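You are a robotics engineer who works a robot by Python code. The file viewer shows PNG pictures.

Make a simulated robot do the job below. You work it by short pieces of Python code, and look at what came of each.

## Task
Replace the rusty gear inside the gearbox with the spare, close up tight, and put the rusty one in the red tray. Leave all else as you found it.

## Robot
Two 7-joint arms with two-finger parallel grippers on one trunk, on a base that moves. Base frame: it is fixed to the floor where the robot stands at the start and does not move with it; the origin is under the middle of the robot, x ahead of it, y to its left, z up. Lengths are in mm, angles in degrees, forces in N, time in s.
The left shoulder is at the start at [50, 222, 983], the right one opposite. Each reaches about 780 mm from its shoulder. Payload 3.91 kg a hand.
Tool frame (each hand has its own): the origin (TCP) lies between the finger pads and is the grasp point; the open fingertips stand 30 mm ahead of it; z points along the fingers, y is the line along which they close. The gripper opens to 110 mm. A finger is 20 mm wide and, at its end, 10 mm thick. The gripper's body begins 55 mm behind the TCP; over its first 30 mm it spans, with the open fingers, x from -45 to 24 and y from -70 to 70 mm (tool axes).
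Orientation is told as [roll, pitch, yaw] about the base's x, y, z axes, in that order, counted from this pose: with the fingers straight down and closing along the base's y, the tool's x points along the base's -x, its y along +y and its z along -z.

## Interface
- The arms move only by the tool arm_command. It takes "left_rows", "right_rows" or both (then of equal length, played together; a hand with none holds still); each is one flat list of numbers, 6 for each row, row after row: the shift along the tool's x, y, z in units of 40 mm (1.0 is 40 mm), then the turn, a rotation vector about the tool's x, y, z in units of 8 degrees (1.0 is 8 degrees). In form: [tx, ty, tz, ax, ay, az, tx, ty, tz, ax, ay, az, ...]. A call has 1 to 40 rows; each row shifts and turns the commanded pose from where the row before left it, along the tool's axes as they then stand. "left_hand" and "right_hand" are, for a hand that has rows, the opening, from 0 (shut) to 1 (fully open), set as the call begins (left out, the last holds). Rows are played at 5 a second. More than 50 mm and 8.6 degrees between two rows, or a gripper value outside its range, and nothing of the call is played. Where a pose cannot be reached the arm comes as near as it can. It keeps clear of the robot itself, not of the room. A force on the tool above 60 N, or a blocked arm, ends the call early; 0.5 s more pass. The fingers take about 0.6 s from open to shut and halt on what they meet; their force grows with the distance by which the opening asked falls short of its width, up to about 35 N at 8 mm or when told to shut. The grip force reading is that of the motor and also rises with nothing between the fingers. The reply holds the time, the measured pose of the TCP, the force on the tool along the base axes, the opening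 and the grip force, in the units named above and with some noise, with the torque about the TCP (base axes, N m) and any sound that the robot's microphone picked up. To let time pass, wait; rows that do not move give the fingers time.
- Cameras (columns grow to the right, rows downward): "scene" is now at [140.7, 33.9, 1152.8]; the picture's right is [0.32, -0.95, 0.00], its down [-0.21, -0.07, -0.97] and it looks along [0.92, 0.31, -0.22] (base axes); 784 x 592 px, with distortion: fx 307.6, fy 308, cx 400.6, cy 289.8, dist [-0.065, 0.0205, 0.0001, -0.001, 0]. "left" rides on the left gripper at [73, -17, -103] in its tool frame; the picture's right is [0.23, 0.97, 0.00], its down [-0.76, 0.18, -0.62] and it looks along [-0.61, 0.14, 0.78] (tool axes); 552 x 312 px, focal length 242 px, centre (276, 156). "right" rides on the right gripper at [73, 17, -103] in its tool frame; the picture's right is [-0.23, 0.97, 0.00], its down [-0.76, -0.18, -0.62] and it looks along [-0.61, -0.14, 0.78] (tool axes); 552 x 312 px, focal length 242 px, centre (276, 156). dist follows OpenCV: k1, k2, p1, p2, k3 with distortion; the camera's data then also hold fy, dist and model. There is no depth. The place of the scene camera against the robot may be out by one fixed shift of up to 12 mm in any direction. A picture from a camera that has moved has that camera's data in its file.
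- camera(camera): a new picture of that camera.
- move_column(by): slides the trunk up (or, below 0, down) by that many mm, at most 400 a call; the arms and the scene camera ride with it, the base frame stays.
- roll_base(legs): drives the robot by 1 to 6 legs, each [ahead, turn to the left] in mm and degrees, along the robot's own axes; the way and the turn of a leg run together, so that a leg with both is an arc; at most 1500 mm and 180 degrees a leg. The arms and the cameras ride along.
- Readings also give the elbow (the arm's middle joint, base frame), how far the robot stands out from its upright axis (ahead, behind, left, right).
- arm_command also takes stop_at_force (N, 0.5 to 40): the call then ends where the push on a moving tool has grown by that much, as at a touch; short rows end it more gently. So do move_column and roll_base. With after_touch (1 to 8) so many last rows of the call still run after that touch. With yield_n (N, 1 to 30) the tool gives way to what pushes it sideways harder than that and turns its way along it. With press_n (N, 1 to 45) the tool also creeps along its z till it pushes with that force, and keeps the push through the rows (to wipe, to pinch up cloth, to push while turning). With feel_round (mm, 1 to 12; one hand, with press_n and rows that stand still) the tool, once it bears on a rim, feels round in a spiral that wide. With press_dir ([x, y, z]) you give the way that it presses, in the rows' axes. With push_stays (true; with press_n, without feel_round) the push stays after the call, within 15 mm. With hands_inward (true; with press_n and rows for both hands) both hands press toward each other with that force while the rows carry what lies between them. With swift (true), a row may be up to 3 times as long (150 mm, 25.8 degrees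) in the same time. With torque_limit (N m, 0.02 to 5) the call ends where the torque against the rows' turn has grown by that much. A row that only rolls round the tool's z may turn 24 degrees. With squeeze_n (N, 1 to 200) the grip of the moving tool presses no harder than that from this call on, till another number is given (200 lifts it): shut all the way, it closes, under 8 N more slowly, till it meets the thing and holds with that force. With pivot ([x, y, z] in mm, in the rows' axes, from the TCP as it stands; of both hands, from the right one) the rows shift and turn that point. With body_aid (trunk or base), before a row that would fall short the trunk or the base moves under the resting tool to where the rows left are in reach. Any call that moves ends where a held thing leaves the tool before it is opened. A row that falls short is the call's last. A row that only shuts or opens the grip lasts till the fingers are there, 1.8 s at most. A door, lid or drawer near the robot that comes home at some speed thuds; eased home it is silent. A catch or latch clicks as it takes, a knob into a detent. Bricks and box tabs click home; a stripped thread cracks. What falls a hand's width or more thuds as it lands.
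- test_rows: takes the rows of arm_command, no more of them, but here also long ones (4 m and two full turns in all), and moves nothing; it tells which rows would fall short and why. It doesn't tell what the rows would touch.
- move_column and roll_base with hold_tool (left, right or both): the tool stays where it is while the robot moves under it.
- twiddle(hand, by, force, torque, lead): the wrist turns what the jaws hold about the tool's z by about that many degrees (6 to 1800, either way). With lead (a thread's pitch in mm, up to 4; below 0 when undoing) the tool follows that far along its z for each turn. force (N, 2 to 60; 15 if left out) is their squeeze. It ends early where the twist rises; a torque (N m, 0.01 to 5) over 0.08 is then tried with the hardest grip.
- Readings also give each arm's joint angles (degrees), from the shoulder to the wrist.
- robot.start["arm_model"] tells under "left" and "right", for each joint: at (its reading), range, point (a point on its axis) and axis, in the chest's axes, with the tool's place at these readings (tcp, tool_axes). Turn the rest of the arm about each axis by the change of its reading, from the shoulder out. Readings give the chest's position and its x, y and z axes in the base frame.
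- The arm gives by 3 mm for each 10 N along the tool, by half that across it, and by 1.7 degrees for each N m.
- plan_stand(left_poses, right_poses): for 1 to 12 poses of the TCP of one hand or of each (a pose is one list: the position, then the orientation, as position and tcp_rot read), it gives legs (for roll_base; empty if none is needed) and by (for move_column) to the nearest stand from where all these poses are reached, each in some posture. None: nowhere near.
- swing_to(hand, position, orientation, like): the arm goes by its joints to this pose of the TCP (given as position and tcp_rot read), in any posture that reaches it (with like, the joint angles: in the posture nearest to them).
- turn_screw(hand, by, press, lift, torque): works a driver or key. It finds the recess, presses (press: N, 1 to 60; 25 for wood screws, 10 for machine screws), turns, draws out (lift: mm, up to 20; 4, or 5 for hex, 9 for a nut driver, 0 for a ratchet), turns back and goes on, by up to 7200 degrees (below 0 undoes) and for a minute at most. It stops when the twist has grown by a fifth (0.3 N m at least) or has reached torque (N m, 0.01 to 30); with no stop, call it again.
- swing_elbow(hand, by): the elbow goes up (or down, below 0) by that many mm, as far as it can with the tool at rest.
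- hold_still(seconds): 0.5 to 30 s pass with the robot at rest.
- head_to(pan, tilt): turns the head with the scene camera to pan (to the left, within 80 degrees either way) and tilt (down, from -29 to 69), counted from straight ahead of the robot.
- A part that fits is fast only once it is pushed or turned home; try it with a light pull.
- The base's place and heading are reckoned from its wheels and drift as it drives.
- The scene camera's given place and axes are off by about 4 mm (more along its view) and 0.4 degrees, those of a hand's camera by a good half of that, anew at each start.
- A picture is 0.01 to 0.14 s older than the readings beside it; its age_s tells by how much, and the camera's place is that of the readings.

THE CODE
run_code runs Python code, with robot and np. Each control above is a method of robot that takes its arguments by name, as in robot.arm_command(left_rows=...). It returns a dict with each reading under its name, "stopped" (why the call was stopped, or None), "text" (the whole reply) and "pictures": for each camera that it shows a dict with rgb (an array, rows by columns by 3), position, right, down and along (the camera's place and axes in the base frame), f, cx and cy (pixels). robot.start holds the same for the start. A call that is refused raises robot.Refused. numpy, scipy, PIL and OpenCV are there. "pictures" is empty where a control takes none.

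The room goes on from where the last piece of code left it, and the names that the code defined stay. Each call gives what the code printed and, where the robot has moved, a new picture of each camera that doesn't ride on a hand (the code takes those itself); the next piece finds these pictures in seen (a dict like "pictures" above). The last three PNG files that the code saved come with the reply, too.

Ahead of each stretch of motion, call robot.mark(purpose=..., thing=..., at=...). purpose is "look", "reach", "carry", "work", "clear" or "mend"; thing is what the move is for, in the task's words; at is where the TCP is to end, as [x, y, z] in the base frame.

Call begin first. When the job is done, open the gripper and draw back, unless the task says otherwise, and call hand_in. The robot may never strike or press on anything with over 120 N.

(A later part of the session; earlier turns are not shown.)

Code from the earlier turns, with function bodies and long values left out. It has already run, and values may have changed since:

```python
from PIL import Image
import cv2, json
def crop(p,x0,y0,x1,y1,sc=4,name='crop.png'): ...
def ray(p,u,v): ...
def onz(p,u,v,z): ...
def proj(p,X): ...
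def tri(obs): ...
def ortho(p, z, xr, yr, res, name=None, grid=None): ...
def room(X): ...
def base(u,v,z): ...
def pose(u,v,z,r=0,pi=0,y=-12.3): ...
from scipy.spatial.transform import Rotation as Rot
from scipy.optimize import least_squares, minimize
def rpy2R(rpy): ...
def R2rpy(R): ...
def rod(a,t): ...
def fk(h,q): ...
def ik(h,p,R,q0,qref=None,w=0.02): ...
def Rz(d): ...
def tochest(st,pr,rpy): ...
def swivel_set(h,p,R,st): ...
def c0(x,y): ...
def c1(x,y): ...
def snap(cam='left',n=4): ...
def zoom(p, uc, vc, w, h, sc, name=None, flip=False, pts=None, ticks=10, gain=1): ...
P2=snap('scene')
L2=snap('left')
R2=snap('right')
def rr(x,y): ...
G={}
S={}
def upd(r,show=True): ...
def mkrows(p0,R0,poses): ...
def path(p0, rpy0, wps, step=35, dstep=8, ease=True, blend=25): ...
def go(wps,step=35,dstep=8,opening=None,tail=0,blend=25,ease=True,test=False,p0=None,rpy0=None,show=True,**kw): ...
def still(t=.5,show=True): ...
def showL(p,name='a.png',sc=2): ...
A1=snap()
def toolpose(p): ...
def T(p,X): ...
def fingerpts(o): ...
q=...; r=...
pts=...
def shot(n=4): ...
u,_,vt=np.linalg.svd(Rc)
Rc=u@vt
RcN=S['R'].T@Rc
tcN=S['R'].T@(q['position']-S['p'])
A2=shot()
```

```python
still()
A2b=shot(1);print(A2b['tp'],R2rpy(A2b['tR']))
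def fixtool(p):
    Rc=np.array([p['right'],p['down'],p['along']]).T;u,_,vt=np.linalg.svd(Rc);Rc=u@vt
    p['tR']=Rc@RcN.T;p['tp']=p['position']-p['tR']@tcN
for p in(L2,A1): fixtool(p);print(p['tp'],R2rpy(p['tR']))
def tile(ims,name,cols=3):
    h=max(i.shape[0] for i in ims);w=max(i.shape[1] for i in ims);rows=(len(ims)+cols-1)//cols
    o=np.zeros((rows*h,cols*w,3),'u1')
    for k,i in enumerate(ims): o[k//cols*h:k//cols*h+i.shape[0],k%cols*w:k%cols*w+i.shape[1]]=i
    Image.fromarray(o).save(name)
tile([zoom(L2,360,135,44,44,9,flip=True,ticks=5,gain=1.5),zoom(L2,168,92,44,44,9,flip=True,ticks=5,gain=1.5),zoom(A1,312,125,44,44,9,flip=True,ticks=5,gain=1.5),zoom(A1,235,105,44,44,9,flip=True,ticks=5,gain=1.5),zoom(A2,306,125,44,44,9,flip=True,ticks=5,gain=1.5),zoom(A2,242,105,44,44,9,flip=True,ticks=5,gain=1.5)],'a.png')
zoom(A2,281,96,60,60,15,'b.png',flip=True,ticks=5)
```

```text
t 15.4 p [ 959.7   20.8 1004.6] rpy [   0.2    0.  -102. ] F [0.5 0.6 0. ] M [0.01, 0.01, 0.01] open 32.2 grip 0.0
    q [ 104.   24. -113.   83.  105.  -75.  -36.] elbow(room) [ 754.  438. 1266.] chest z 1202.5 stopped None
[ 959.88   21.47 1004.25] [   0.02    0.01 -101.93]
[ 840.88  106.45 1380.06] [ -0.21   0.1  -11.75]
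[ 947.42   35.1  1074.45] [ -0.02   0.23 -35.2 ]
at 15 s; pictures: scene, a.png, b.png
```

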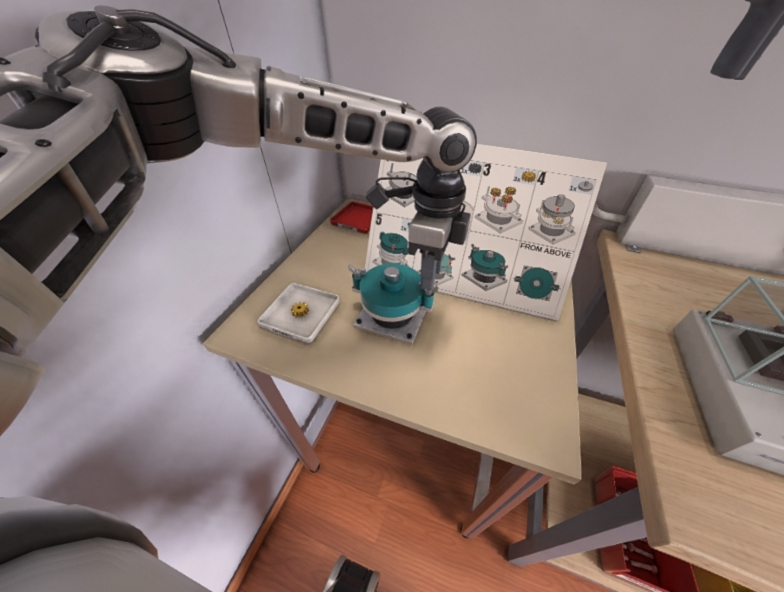

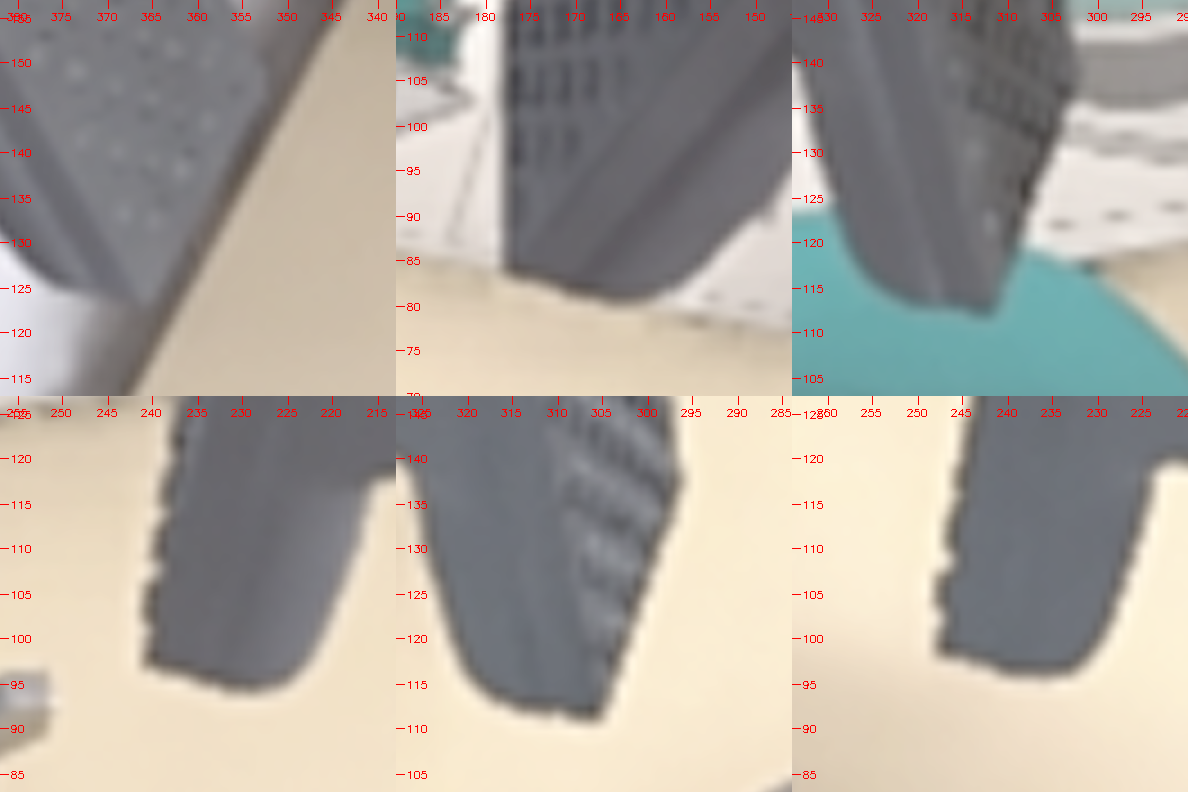

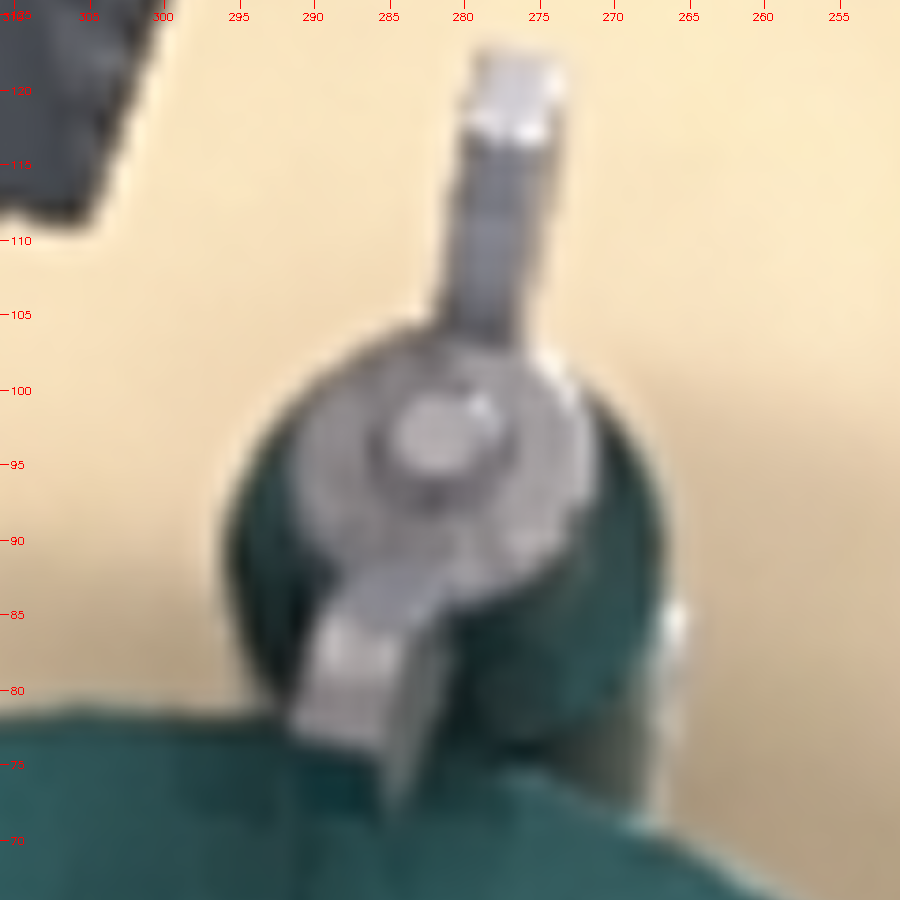

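```python
A2=shot();print(A2['tp'],R2rpy(A2['tR']))
# board plane from corners
BLc,e=tri([(A1,551-(303/2-.25),311-(417/2-.25)),(L2,551-(511/2-.25),311-(404/2-.25)),rr(163,483)]);print(BLc,e)
BRc,e=tri([(A1,551-(840/2-.25),311-(331/2-.25)),(L2,551-(822/2-.25),311-(469/2-.25)),rr(513,408)]);print(BRc,e)
TLc,e=tri([(P2,385,133.5),rr(27,231)]);print(TLc,e)
ex=(BRc-BLc)/np.linalg.norm(BRc-BLc);ey=TLc-BLc;ey-=ex*(ey@ex);ey/=np.linalg.norm(ey)
def rect(p,o,ex,ey,w,h,res):
    a,b=np.meshgrid(np.arange(0,w,res),np.arange(h,0,-res));P=o+a.reshape(-1,1)*ex+b.reshape(-1,1)*ey
    uv=proj(p,P);zz=(P-p['position'])@p['along'];uv[zz<1]=-50;uv=np.clip(uv,-50,2000)
    return cv2.remap(p['rgb'],uv[:,0].reshape(a.shape).astype('f4'),uv[:,1].reshape(a.shape).astype('f4'),cv2.INTER_CUBIC),P.reshape(a.shape+(3,)),uv.reshape(a.shape+(2,))
tile([rect(p,BLc,ex,ey,410,290,.7)[0] for p in(L2,A1,A2,R2)],'a.png',2)
```

```text
[ 959.88   21.47 1004.25] [   0.02    0.01 -101.93]
[1092.75  169.1   851.76] [array([-1.9,  0.4]), array([ 0.5, -0.1]), array([0.7, 0.1])]
[1002.96 -241.37  862.33] [array([-0.9,  1.1]), array([ 1.3, -0.4]), array([-0.5,  0.2])]
[1256.48  151.39 1106.45] [array([1. , 1.5]), array([2.5, 0.9])]
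at 15 s; pictures: a.png
```

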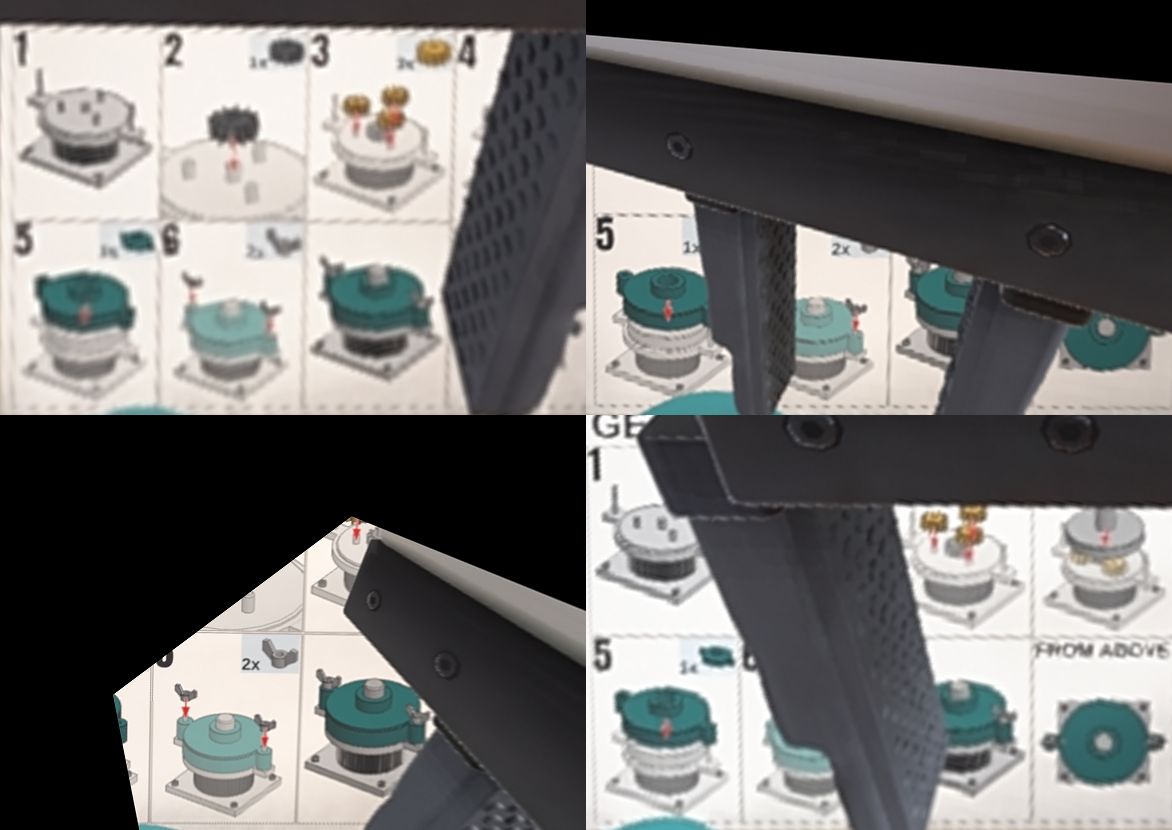

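```python
def gray(im): return cv2.cvtColor(im,cv2.COLOR_RGB2GRAY).astype('f4')
def boardmatch(views,o,ex,ey,res=.7,hs=16,sr=14,thr=.88):
    Rr=[rect(p,o,ex,ey,410,290,res) for p in views];g=[cv2.GaussianBlur(gray(r[0]),(0,0),1.3) for r in Rr];out=[]
    for i in range(len(views)):
        c=cv2.goodFeaturesToTrack(g[i],150,.03,14,blockSize=9)
        for x,y in c[:,0].astype(int):
            if min(x,y)<hs+sr or x>=g[i].shape[1]-hs-sr or y>=g[i].shape[0]-hs-sr: continue
            t=g[i][y-hs:y+hs+1,x-hs:x+hs+1]
            if np.percentile(t,80)<150 or Rr[i][0][y-hs:y+hs+1,x-hs:x+hs+1].max(2).min()==0: continue
            ob=[(i,*Rr[i][2][y,x])]
            for j in range(len(views)):
                if j==i: continue
                m=cv2.matchTemplate(g[j][y-hs-sr:y+hs+sr+1,x-hs-sr:x+hs+sr+1],t,cv2.TM_CCOEFF_NORMED)
                b,a=np.unravel_index(m.argmax(),m.shape)
                if m.max()<thr or min(a,b)==0 or max(a,b)==2*sr: continue
                da=.5*(m[b,a-1]-m[b,a+1])/(m[b,a-1]-2*m[b,a]+m[b,a+1]);db=.5*(m[b-1,a]-m[b+1,a])/(m[b-1,a]-2*m[b,a]+m[b+1,a])
                X=Rr[i][1][y,x]+ex*res*(a+da-sr)-ey*res*(b+db-sr);ob.append((j,*proj(views[j],X)[0]))
            if len(ob)>1: out.append((Rr[i][1][y,x],[(views[k],u,v) for k,u,v in ob]))
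    return out
BM=boardmatch([L2,A1,A2],BLc,ex,ey,thr=.9);print(len(BM),sum(len(o)==3 for _,o in BM))
CAL=np.zeros(7)
def cam(p,c=None):
    c=CAL if c is None else c
    Rc=p['tR']@Rot.from_rotvec(np.radians(c[3:6])).as_matrix()@RcN
    return dict(rgb=p['rgb'],position=p['tp']+p['tR']@(tcN+c[:3]),right=Rc[:,0],down=Rc[:,1],along=Rc[:,2],f=p['f']*(1+c[6]/100),cx=p['cx'],cy=p['cy'])
TOOL=dict(tp=np.zeros(3),tR=np.eye(3),f=A2['f'],cx=276,cy=156,rgb=None)
FO=[(110.1,1,1,365.8,122.8),(110.1,1,-1,352.3,148.8),(110.1,-1,1,178,83.8),(40.3,1,1,311.5,111.8),(40.3,1,-1,302.1,138),(40.3,-1,1,241,96.8),(32.2,1,1,305.1,110.7),(32.2,1,-1,296.0,137.5),(32.2,-1,1,247.9,98.1)]
def resid(x,pts,verbose=False):
    c=x[:7];gap,hw,zt=x[7:10];res=[c[:3]/2.3,c[3:6]/.25,[c[6]/.1,(gap-3.3)/1,(hw-9.7)/.5,(zt-30)/.4]]
    tc=cam(TOOL,c);fr=np.concatenate([proj(tc,[sx*hw,sy*(o+gap)/2,zt])[0]-[u,v] for o,sy,sx,u,v in FO]);res.append(fr/.4)
    cs={};pr=[]
    for ob,w in pts:
        oo=[]
        for p,u,v in ob:
            if id(p) not in cs: cs[id(p)]=cam(p,c)
            oo.append((cs[id(p)],u,v))
        A=np.zeros((3,3));b=np.zeros(3)
        for p,u,v in oo:
            o,d=ray(p,u,v);M=(np.eye(3)-np.outer(d,d))/np.linalg.norm(o-[1000,50,900])**2;A+=M;b+=M@o
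        X=np.linalg.solve(A,b);pr.append(np.concatenate([proj(p,X)[0]-[u,v] for p,u,v in oo])*w)
    pr=np.concatenate(pr);res.append(pr)
    if verbose: print('finger res',fr.round(1),'pts rms',np.sqrt(np.mean(pr**2)),np.median(abs(pr)))
    return np.concatenate(res)
PTS=[(o,.7) for _,o in BM]+[([(A1,268.7,88),(A2,281.3,95),(L2,237,76)],2)]
x0=np.r_[np.zeros(7),3.3,9.7,30]
resid(x0,PTS,True)
s_=least_squares(resid,x0,args=(PTS,),loss='soft_l1');print(s_.x);resid(s_.x,PTS,True)
print('sd',np.sqrt(np.diag(np.linalg.inv(s_.jac.T@s_.jac))))
CAL=s_.x[:7]
def triL(obs): return tri([(cam(p),u,v) for p,u,v in obs])
print('nutR top',triL([(A1,268.7,88),(A2,281.3,95)]))
print('wing out',triL([(A1,254,94.5),(A2,276.7,120)]),'wing in',triL([(A1,283.8,89.5),(A2,287.7,81.5)]))
```

```text
90 34
finger res [ 0.9 -0.3  1.6 -2.3  5.2 -0.4  3.  -0.4  2.9 -1.1  3.1 -0.4  3.1 -0.7
  3.2 -1.7  3.  -0.3] pts rms 0.47692970453775646 0.20696312853151966
[-0.8   1.98  4.35 -0.12 -0.14  0.06  0.    2.14  9.92 29.94]
finger res [-0.2  0.3 -0.1 -0.6 -0.2 -0.2  0.2 -0.  -0.1  0.5 -0.1  0.1  0.1 -0.3
 -0.  -0.1 -0.   0.2] pts rms 0.24598612080874077 0.12023708172648781
sd [0.48 0.27 0.7  0.09 0.08 0.14 0.1  0.33 0.15 0.41]
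nutR top (array([965.81,  22.29, 943.6 ]), [array([ 0.4, -0.8]), array([0.7, 1. ])])
wing out (array([962.7 ,   8.27, 953.88]), [array([ 0.3, -0.6]), array([0.5, 0.7])]) wing in (array([968.98,  36.62, 953.99]), [array([ 0.2, -0.4]), array([0.4, 0.6])])
at 15 s; pictures: none, as the robot has not moved
```

```python
from scipy.ndimage import map_coordinates
def circ(c,r,a0=0,a1=360,n=60):
    a=np.radians(np.linspace(a0,a1,n,endpoint=(a1-a0)<360));return np.array(c,float)+np.c_[r*np.cos(a),r*np.sin(a),0*a]
def edges(pc,c,r,a0,a1,n=40,sr=3,minG=6,sign=None,chan=None):
    P=circ(c,r,a0,a1,n);uv=proj(pc,P);t=proj(pc,circ(c,r,a0+.5,a1+.5,n))-uv;t/=np.linalg.norm(t,axis=1)[:,None]
    nn=np.c_[t[:,1],-t[:,0]];nn*=np.sign(((proj(pc,circ(c,r+.5,a0,a1,n))-uv)*nn).sum(1))[:,None]
    s=np.arange(-sr-.75,sr+.76,.25);out=[];img=pc['rgb'].astype(float)
    if chan is not None: img=(img@np.array(chan,float))[...,None]
    for k in range(n):
        if not(5<uv[k,0]<img.shape[1]-6 and 5<uv[k,1]<img.shape[0]-6): continue
        pr=0
        for dt in(-.7,0,.7):
            xy=uv[k]+s[:,None]*nn[k]+dt*t[k];pr=pr+np.array([map_coordinates(img[...,ch],[xy[:,1],xy[:,0]],order=1) for ch in range(img.shape[2])])/3
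        d=(pr[:,4:]-pr[:,:-4]);g=np.linalg.norm(d,axis=0) if sign is None else sign*d.mean(0);ss=s[2:-2];i=g.argmax()
        if g[i]<minG or i in(0,len(g)-1): continue
        j=slice(max(0,i-3),i+4);w=np.clip(g[j]-.6*g[i],0,None);out.append(uv[k]+nn[k]*(w@ss[j]/w.sum()))
    return np.array(out).reshape(-1,2)
def circres(pc,pts,c,r):
    o=pc['position'];d=pc['along']+np.outer((pts[:,0]-pc['cx'])/pc['f'],pc['right'])+np.outer((pts[:,1]-pc['cy'])/pc['f'],pc['down'])
    X=o+d*((c[2]-o[2])/d[:,2])[:,None];return np.hypot(X[:,0]-c[0],X[:,1]-c[1])-r
def fitcirc(specs,c,r,fix=(),it=(4,2.5,1.5),**kw):
    x=np.r_[c,r].astype(float);free=[i for i in range(4) if i not in fix]
    for sr in it:
        E=[(pc,edges(pc,x[:3],x[3],a0,a1,n=max(8,int((a1-a0)/5)),sr=sr,**kw)) for pc,a0,a1 in specs]
        def f(y):
            z=x.copy();z[free]=y;return np.concatenate([circres(pc,e,z[:3],z[3]) for pc,e in E])
        s=least_squares(f,x[free],loss='cauchy',f_scale=.3);x[free]=s.x
    print('circle',x,'n',len(s.fun),'mad %.2f'%np.median(abs(s.fun)));return x,E
a1,a2,l2=cam(A1),cam(A2),cam(L2)
print(triL([(A1,342.8,84),(L2,266.2,86.2)]))
cov,E=fitcirc([(a1,-60,60),(a2,-170,-115),(a2,-85,-35),(l2,-70,60)],[980,89,935],58,it=(7,4,2))
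C=cov[:2];nR=np.array([965.8,22.3]);nL=2*C-nR;print(C,nL,np.linalg.norm(C-nR))
Y=(255,255,0);Rd=(255,0,0);Gn=(0,255,0)
def ov(pc): return [(proj(pc,circ(cov[:3],cov[3],n=150)),Y),(proj(pc,circ([*nR,943.6],7)),Rd),(proj(pc,circ([*nR,cov[2]],10.5)),Y),(proj(pc,circ([*nL,943.6],7)),Rd),(proj(pc,circ([*nL,cov[2]],10.5)),Y),(proj(pc,circ([*C,cov[2]],21)),Y),(proj(pc,circ([*C,949],21)),Gn),(proj(pc,circ([*C,963],13)),Rd)]
zoom(a1,340,65,210,130,6,'a.png',flip=True,pts=ov(a1));zoom(a2,310,65,210,130,6,'b.png',flip=True,pts=ov(a2))
```

```text
(array([982.61,  88.85, 959.52]), [array([-0. ,  0.1]), array([ 0., -0.])])
circle [980.9   88.94 935.68  57.76] n 65 mad 0.35
[980.9   88.94] [996.01 155.57] 68.32527764822643
at 15 s; pictures: a.png, b.png
```

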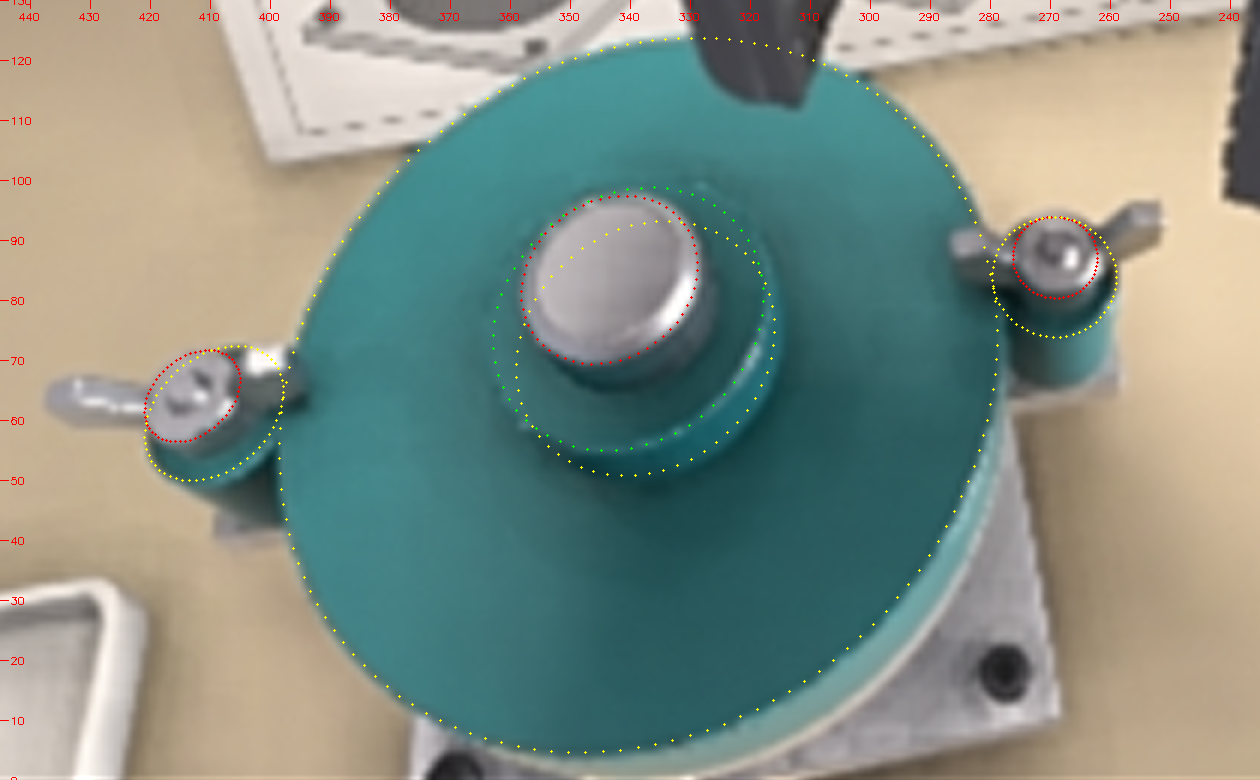

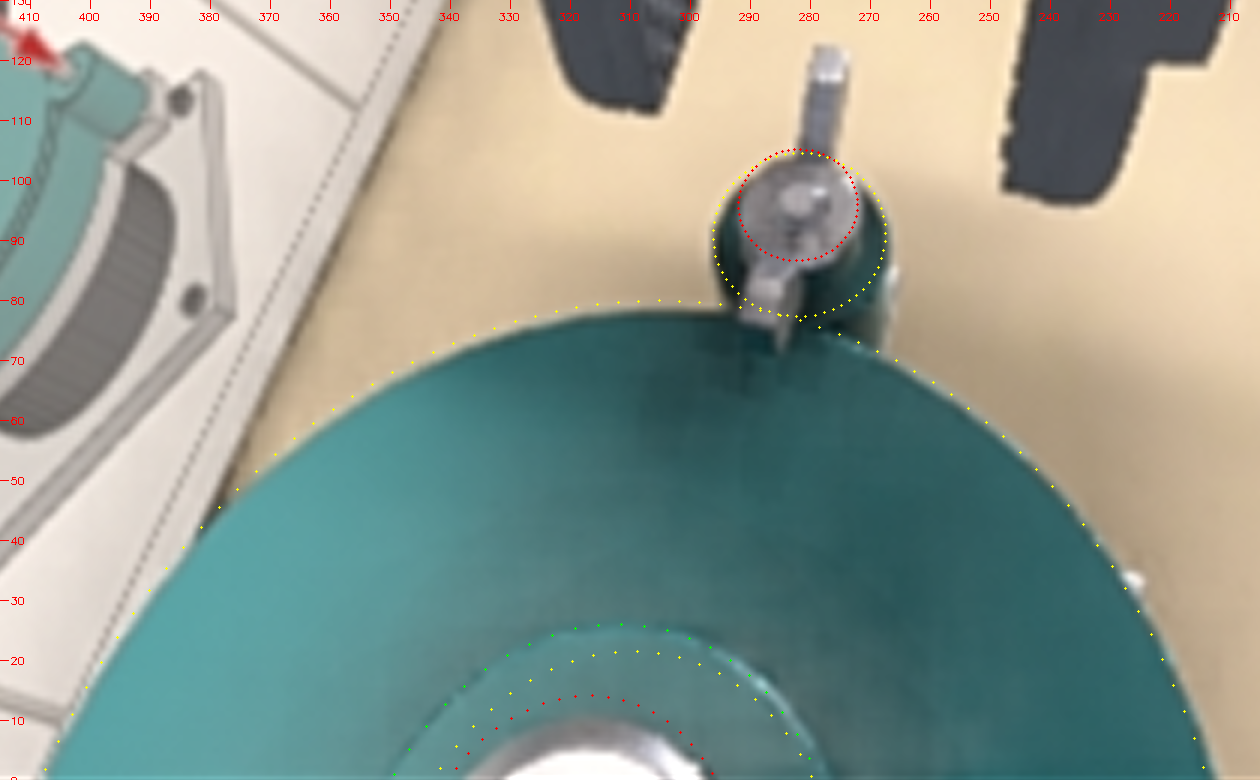

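```python
def here(show=True):
    p=shot(1);S['p']=p['tp'].copy();S['R']=p['tR'];S['rpy']=R2rpy(p['tR'])
    if show: print('    cam pose',S['p'],S['rpy'])
    return p
here()
go([[965.8,22.1,985,0,0,-102.3],[965.8,22.1,968.5,0,0,-102.3]],step=10,tail=2,blend=8)
for i in range(3): here()
A3=shot();a3=cam(A3)
zoom(a3,280,115,140,100,8,'a.png',flip=True,pts=ov(a3))
```

```text
    cam pose [ 959.88   21.47 1004.25] [   0.02    0.01 -101.93]
t 17.1 p [966.6  21.2 967.3] rpy [   0.1    0.  -102.6] F [ 1.   0.1 -0.2] M [0.03, 0.01, 0.02] open 32.2 grip 0.1
    q [ 100.   22. -115.   80.  104.  -71.  -37.] elbow(room) [ 758.  434. 1247.] chest z 1202.4 stopped None
    >> left joints allow a turn about the tool's z of: [130.0, -220.0]
    cam pose [967.5   21.9  968.89] [   0.02   -0.02 -102.43]
    cam pose [967.5   21.9  968.89] [   0.02   -0.02 -102.43]
    cam pose [967.5   21.9  968.89] [   0.02   -0.02 -102.43]
at 17 s; pictures: scene, a.png
```

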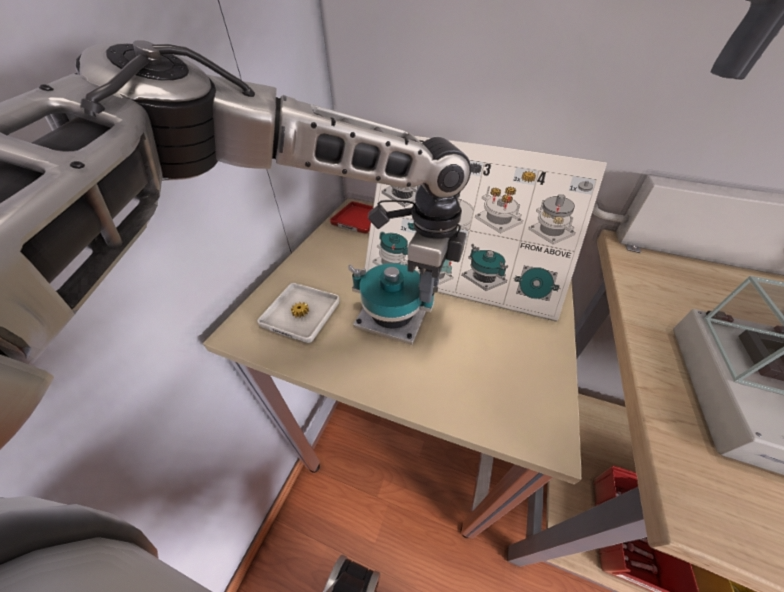

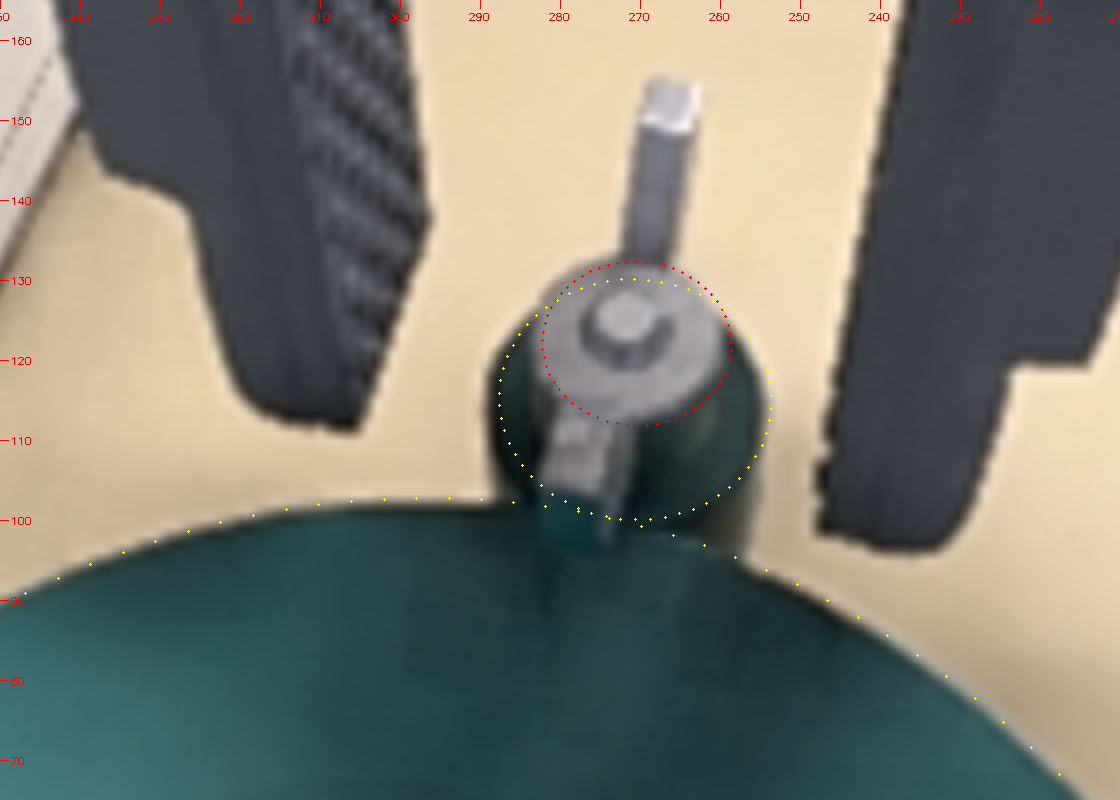

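```python
def shift(p,q,box=(255,290,105,160)):
    a=gray(p['rgb'])[box[2]:box[3],box[0]:box[1]];b=gray(q['rgb'])[box[2]:box[3],box[0]:box[1]]
    w=np.eye(2,3,dtype='f4');cv2.findTransformECC(a,b,w,cv2.MOTION_TRANSLATION,(3,100,1e-6));return w[:,2]
for i in range(3):
    still(.5,False);B=shot();print(S['p'],S['rpy'],'cam',B['tp'],R2rpy(B['tR']),'img shift',shift(A3,B),'pred',proj(cam(B),[*nR,943.6])-proj(a3,[*nR,943.6]),S['r']['chest position'],S['r']['robot x, y, heading'])
```

```text
[966.7  21.2 967.5] [   0.1    0.  -102.6] cam [967.52  21.9  969.09] [   0.02   -0.02 -102.43] img shift [-0.12 -0.19] pred [[-0.02 -0.17]] [445.2, 19.2, 1202.4] [444.3, 16.2, -11.9]
[966.8  21.2 967.6] [   0.1    0.  -102.6] cam [967.64  22.   969.19] [   0.03   -0.02 -102.42] img shift [-0.24 -0.21] pred [[-0.24 -0.14]] [445.2, 19.2, 1202.4] [444.3, 16.2, -11.9]
[966.7  21.2 967.6] [   0.1    0.  -102.6] cam [967.63  21.9  969.19] [   0.02   -0.02 -102.42] img shift [-0.19 -0.18] pred [[-0.21 -0.27]] [445.2, 19.2, 1202.4] [444.3, 16.2, -11.9]
at 19 s; pictures: scene
```

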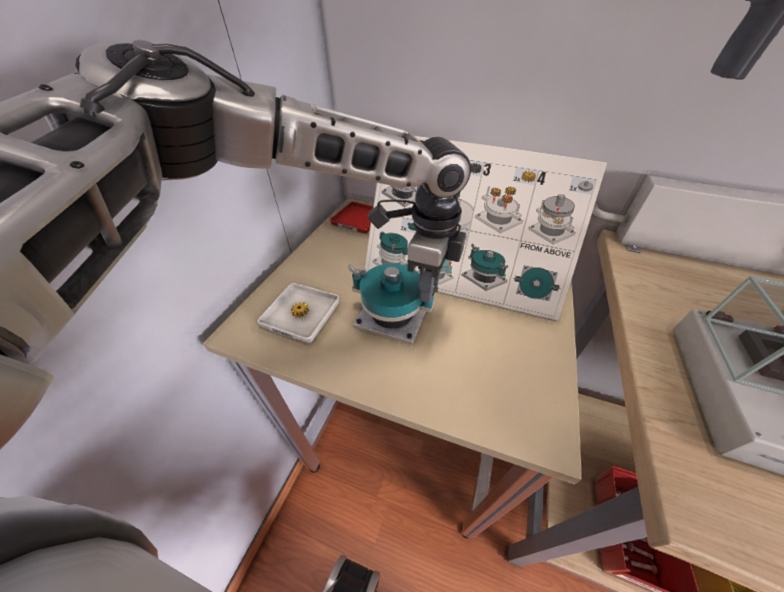

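```python
def shot(n=4):
    p=snap('left',n);fixtool(p);p['cp']=p['tp'].copy();p['cR']=p['tR'].copy()
    r=S['r'];p['rp']=np.array(r['left_position']);p['rR']=rpy2R(r['left_tcp_rot'])
    p['tp']=(p['cp']+p['rp'])/2;p['tR']=Rot.from_matrix([p['cR'],p['rR']]).mean().as_matrix();p['open']=r['left_opening']
    S['p']=p['tp'].copy();S['R']=p['tR'];S['rpy']=R2rpy(p['tR'])
    return p
A3=shot();a3=cam(A3)
x,E=fitcirc([(a3,-180,-115),(a3,-85,60),(a3,110,180)],[966.6,22.2,943.6],7,fix=(2,),it=(2.5,1.5))
print('nut in tool',A3['tR'].T@(x[:3]-A3['tp']),A3['tp'])
print('stud top',onz(a3,272.2,125.3,945.5),triL([(A1,269,89.3),(A2,281.8,97),(A3,272.0,125.1)]))
def rel(d=(0,0,0),dyaw=0,n=1,opening=None,tail=0,show=True,**kw):
    # small shift in base axes and a turn about the vertical, from the commanded pose
    R=S['R'];poses=[(np.array(d,float)*(i+1)/n,Rz(dyaw*(i+1)/n)@R) for i in range(n)]
    rows=mkrows(np.zeros(3),R,poses)+[0.]*6*tail
    if opening is not None: kw['left_hand']=opening/110
    if 'yawc' in S: S['yawc']+=dyaw
    return upd(robot.arm_command(left_rows=rows,**kw),show)
d=x[:3]-A3['tp'];d[2]=0;print(d)
rel(d,0.2,1,opening=0,tail=5)
A4=shot();zoom(A4,275,120,100,80,10,'a.png',flip=True)
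```

```text
circle [966.39  21.83 943.6    6.96] n 52 mad 0.10
nut in tool [ 0.11 -0.84 24.79] [967.17  21.55 968.39]
stud top [966.58  21.38 945.5 ] (array([966.2 ,  22.36, 946.66]), [array([ 0.3, -0.5]), array([0.8, 0.9]), array([-0.5, -0.2])])
[-0.77  0.28  0.  ]
t 19.9 p [965.4  22.1 967.8] rpy [   0.     0.  -102.6] F [-2.6  0.1  0.3] M [0.04, -0.01, 0.0] open 12.7 grip 35.4
    q [ 100.   22. -115.   80.  104.  -71.  -37.] elbow(room) [ 758.  434. 1247.] chest z 1202.4 stopped None
    >> left joints allow a turn about the tool's z of: [130.0, -220.0]
at 20 s; pictures: scene, a.png
```

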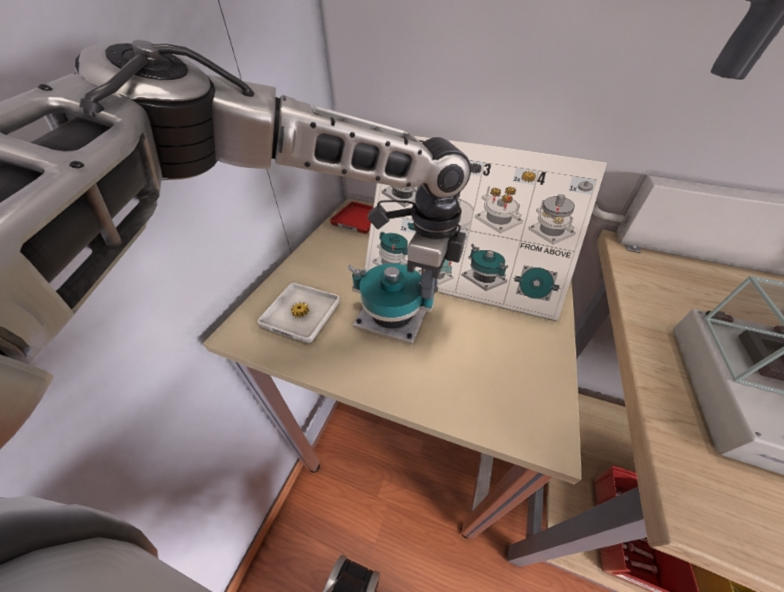

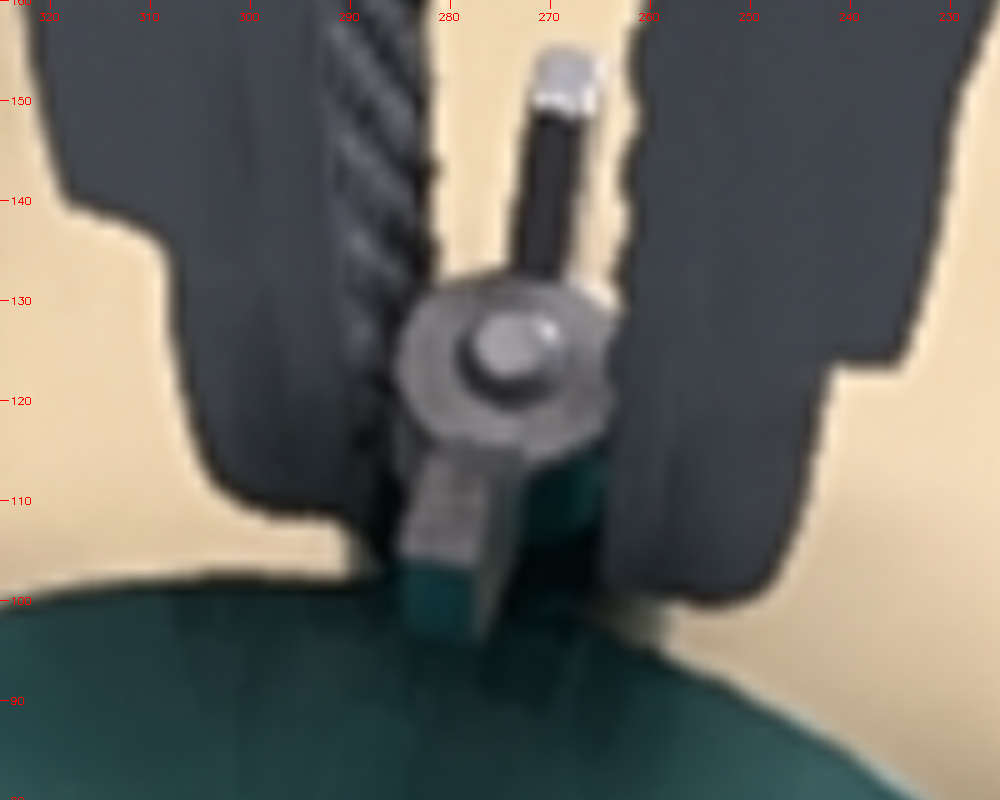

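```python
robot.mark(purpose='work',thing='right wing nut (undo)',at=[966,22,968])
def roll(deg,per=22.5,tail=0,show=True,pre=None,post=None,**kw):
    # turn about the tool's own axis; deg>0 is anticlockwise seen from above
    n=int(np.ceil(abs(deg)/per-1e-9));rows=(pre or [])+[0,0,0,0,0,-deg/n/8]*n+(post or [])+[0.]*6*tail
    S['yawc']+=deg
    return upd(robot.arm_command(left_rows=[float(x) for x in rows],**kw),show)
roll(6,3,torque_limit=2.0)
roll(24,6,torque_limit=2.0)
A5=shot();zoom(A5,275,120,100,80,10,'a.png',flip=True)
```

```text
t 20.7 p [965.5  22.1 967.8] rpy [ -0.1  -0.1 -96.6] F [-3.2 -0.2  0.1] M [-0.05, -0.01, -0.04] open 12.7 grip 35.2
    q [ 100.   22. -115.   80.  104.  -71.  -31.] elbow(room) [ 758.  434. 1247.] chest z 1202.3 stopped None
    >> left joints allow a turn about the tool's z of: [140.0, -210.0]
t 21.9 p [966.1  21.3 968.4] rpy [ -0.2  -0.1 -72.7] F [-3.  -2.3 -0.2] M [-0.01, -0.02, 0.01] open 12.7 grip 34.8
    q [ 102.   22. -117.   80.  105.  -70.   -8.] elbow(room) [ 759.  433. 1250.] chest z 1202.0 stopped None
    >> left joints allow a turn about the tool's z of: [160.0, -190.0]
at 22 s; pictures: scene, a.png
```

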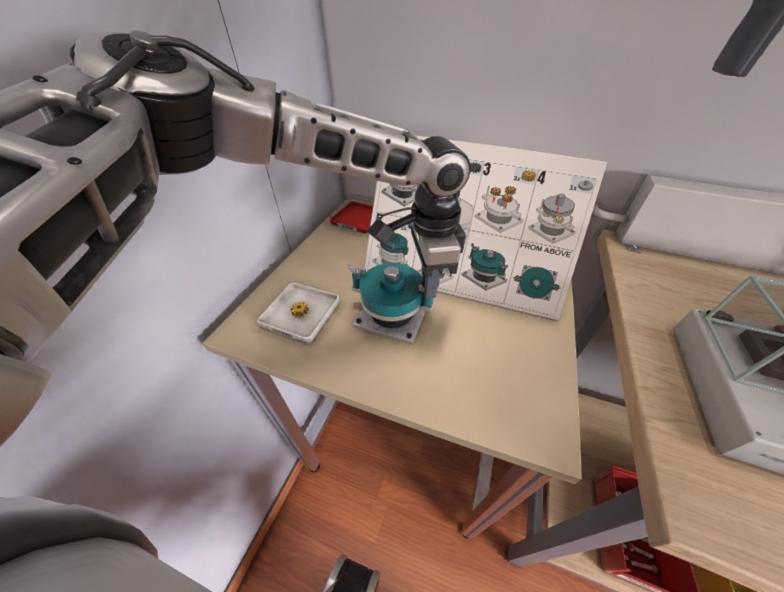

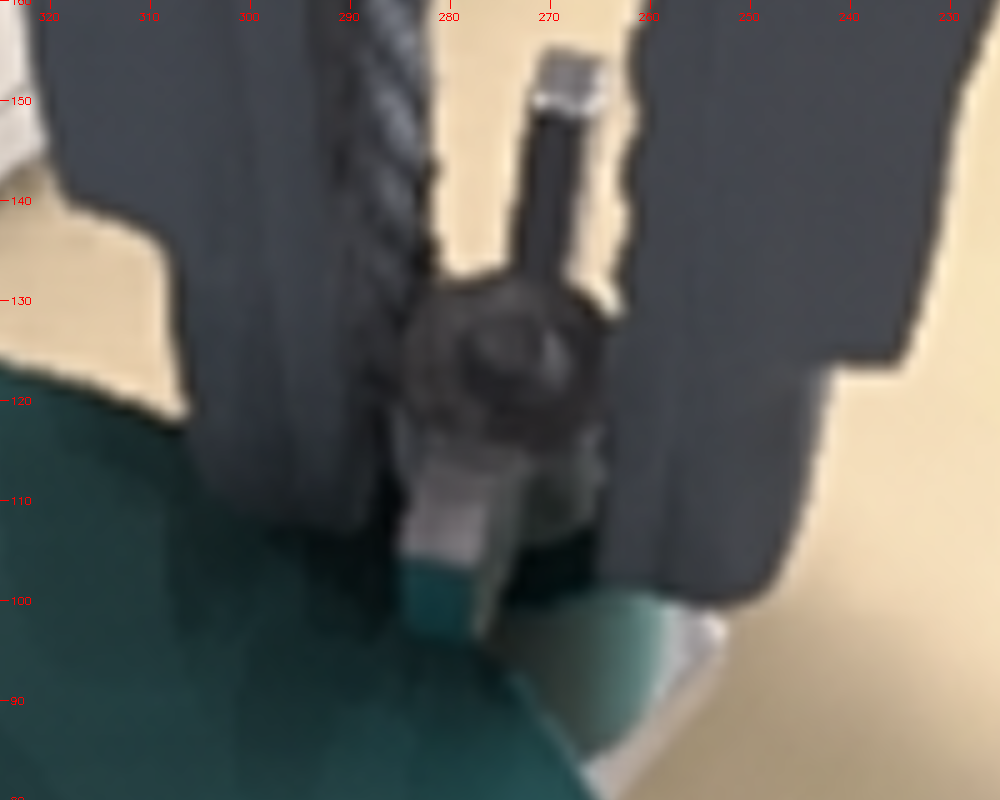

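```python
roll(150,22,tail=3,torque_limit=1.0)
A6=shot();zoom(A6,275,120,100,80,10,'a.png',flip=True);print(A6['tp'])
```

```text
t 23.9 p [964.5  24.8 968.4] rpy [-0.2 -0.2 78.1] F [-0.2  4.   1.3] M [0.13, 0.09, 0.0] open 12.7 grip 35.3
    q [ 106.   20. -124.   81.  111.  -66.  142.] elbow(room) [ 758.  422. 1270.] chest z 1204.0 stopped None
    >> left joints allow a turn about the tool's z of: [310.0, -40.0]
[964.85  25.22 968.75]
at 24 s; pictures: scene, a.png
```

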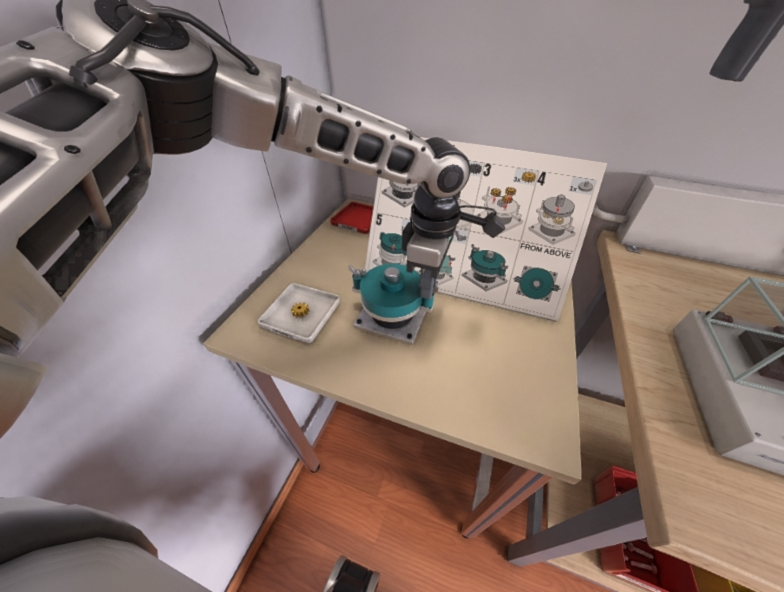

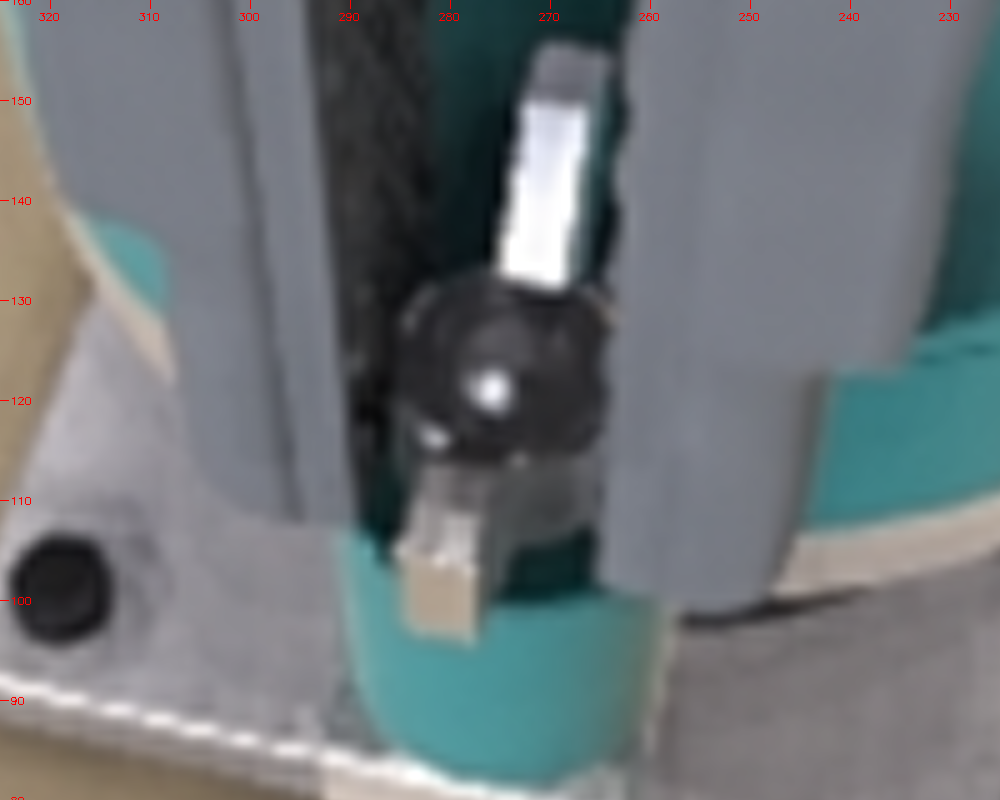

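```python
def grip(o,tail=0,show=True,**kw):
    return upd(robot.arm_command(left_rows=[0.]*6*(1+tail),left_hand=o/110,**kw),show)
grip(38)
A7=shot()
roll(-180,22.5,tail=1)
A8=shot()
def nutov(p,c,z):
    pc=cam(p);return [(proj(pc,circ([c[0],c[1],z],7,n=30)),Rd),(proj(pc,circ([c[0],c[1],935.6],10.5,n=30)),Y),(proj(pc,circ([*p['tp'][:2],z],.01,n=1)),Gn,3)]
nR=np.array([966.3,22.1])
tile([zoom(p,273,122,70,80,8,flip=True,pts=nutov(p,nR,944.1),gain=1.3) for p in(A7,A8)],'a.png',2)
showL(A7,'b.png')
print(A7['tp'],A8['tp'])
```

```text
t 24.9 p [963.6  23.1 968.7] rpy [-0.1 -0.2 78.3] F [-0.3  0.   0.4] M [-0.01, -0.03, 0.0] open 37.7 grip 0.1
    q [ 106.   20. -124.   81.  111.  -66.  142.] elbow(room) [ 758.  422. 1270.] chest z 1204.0 stopped None
    >> left joints allow a turn about the tool's z of: [310.0, -40.0]
t 27.0 p [966.9  23.6 968. ] rpy [   0.    -0.1 -102.4] F [ 0.2 -0.1  1. ] M [-0.04, -0.02, 0.02] open 37.7 grip 0.1
    q [  97.   24. -110.   80.   99.  -74.  -37.] elbow(room) [ 758.  442. 1233.] chest z 1205.3 stopped None
    >> left joints allow a turn about the tool's z of: [130.0, -220.0]
[964.07  23.25 968.91] [967.35  23.02 968.36]
at 27 s; pictures: scene, a.png, b.png
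```

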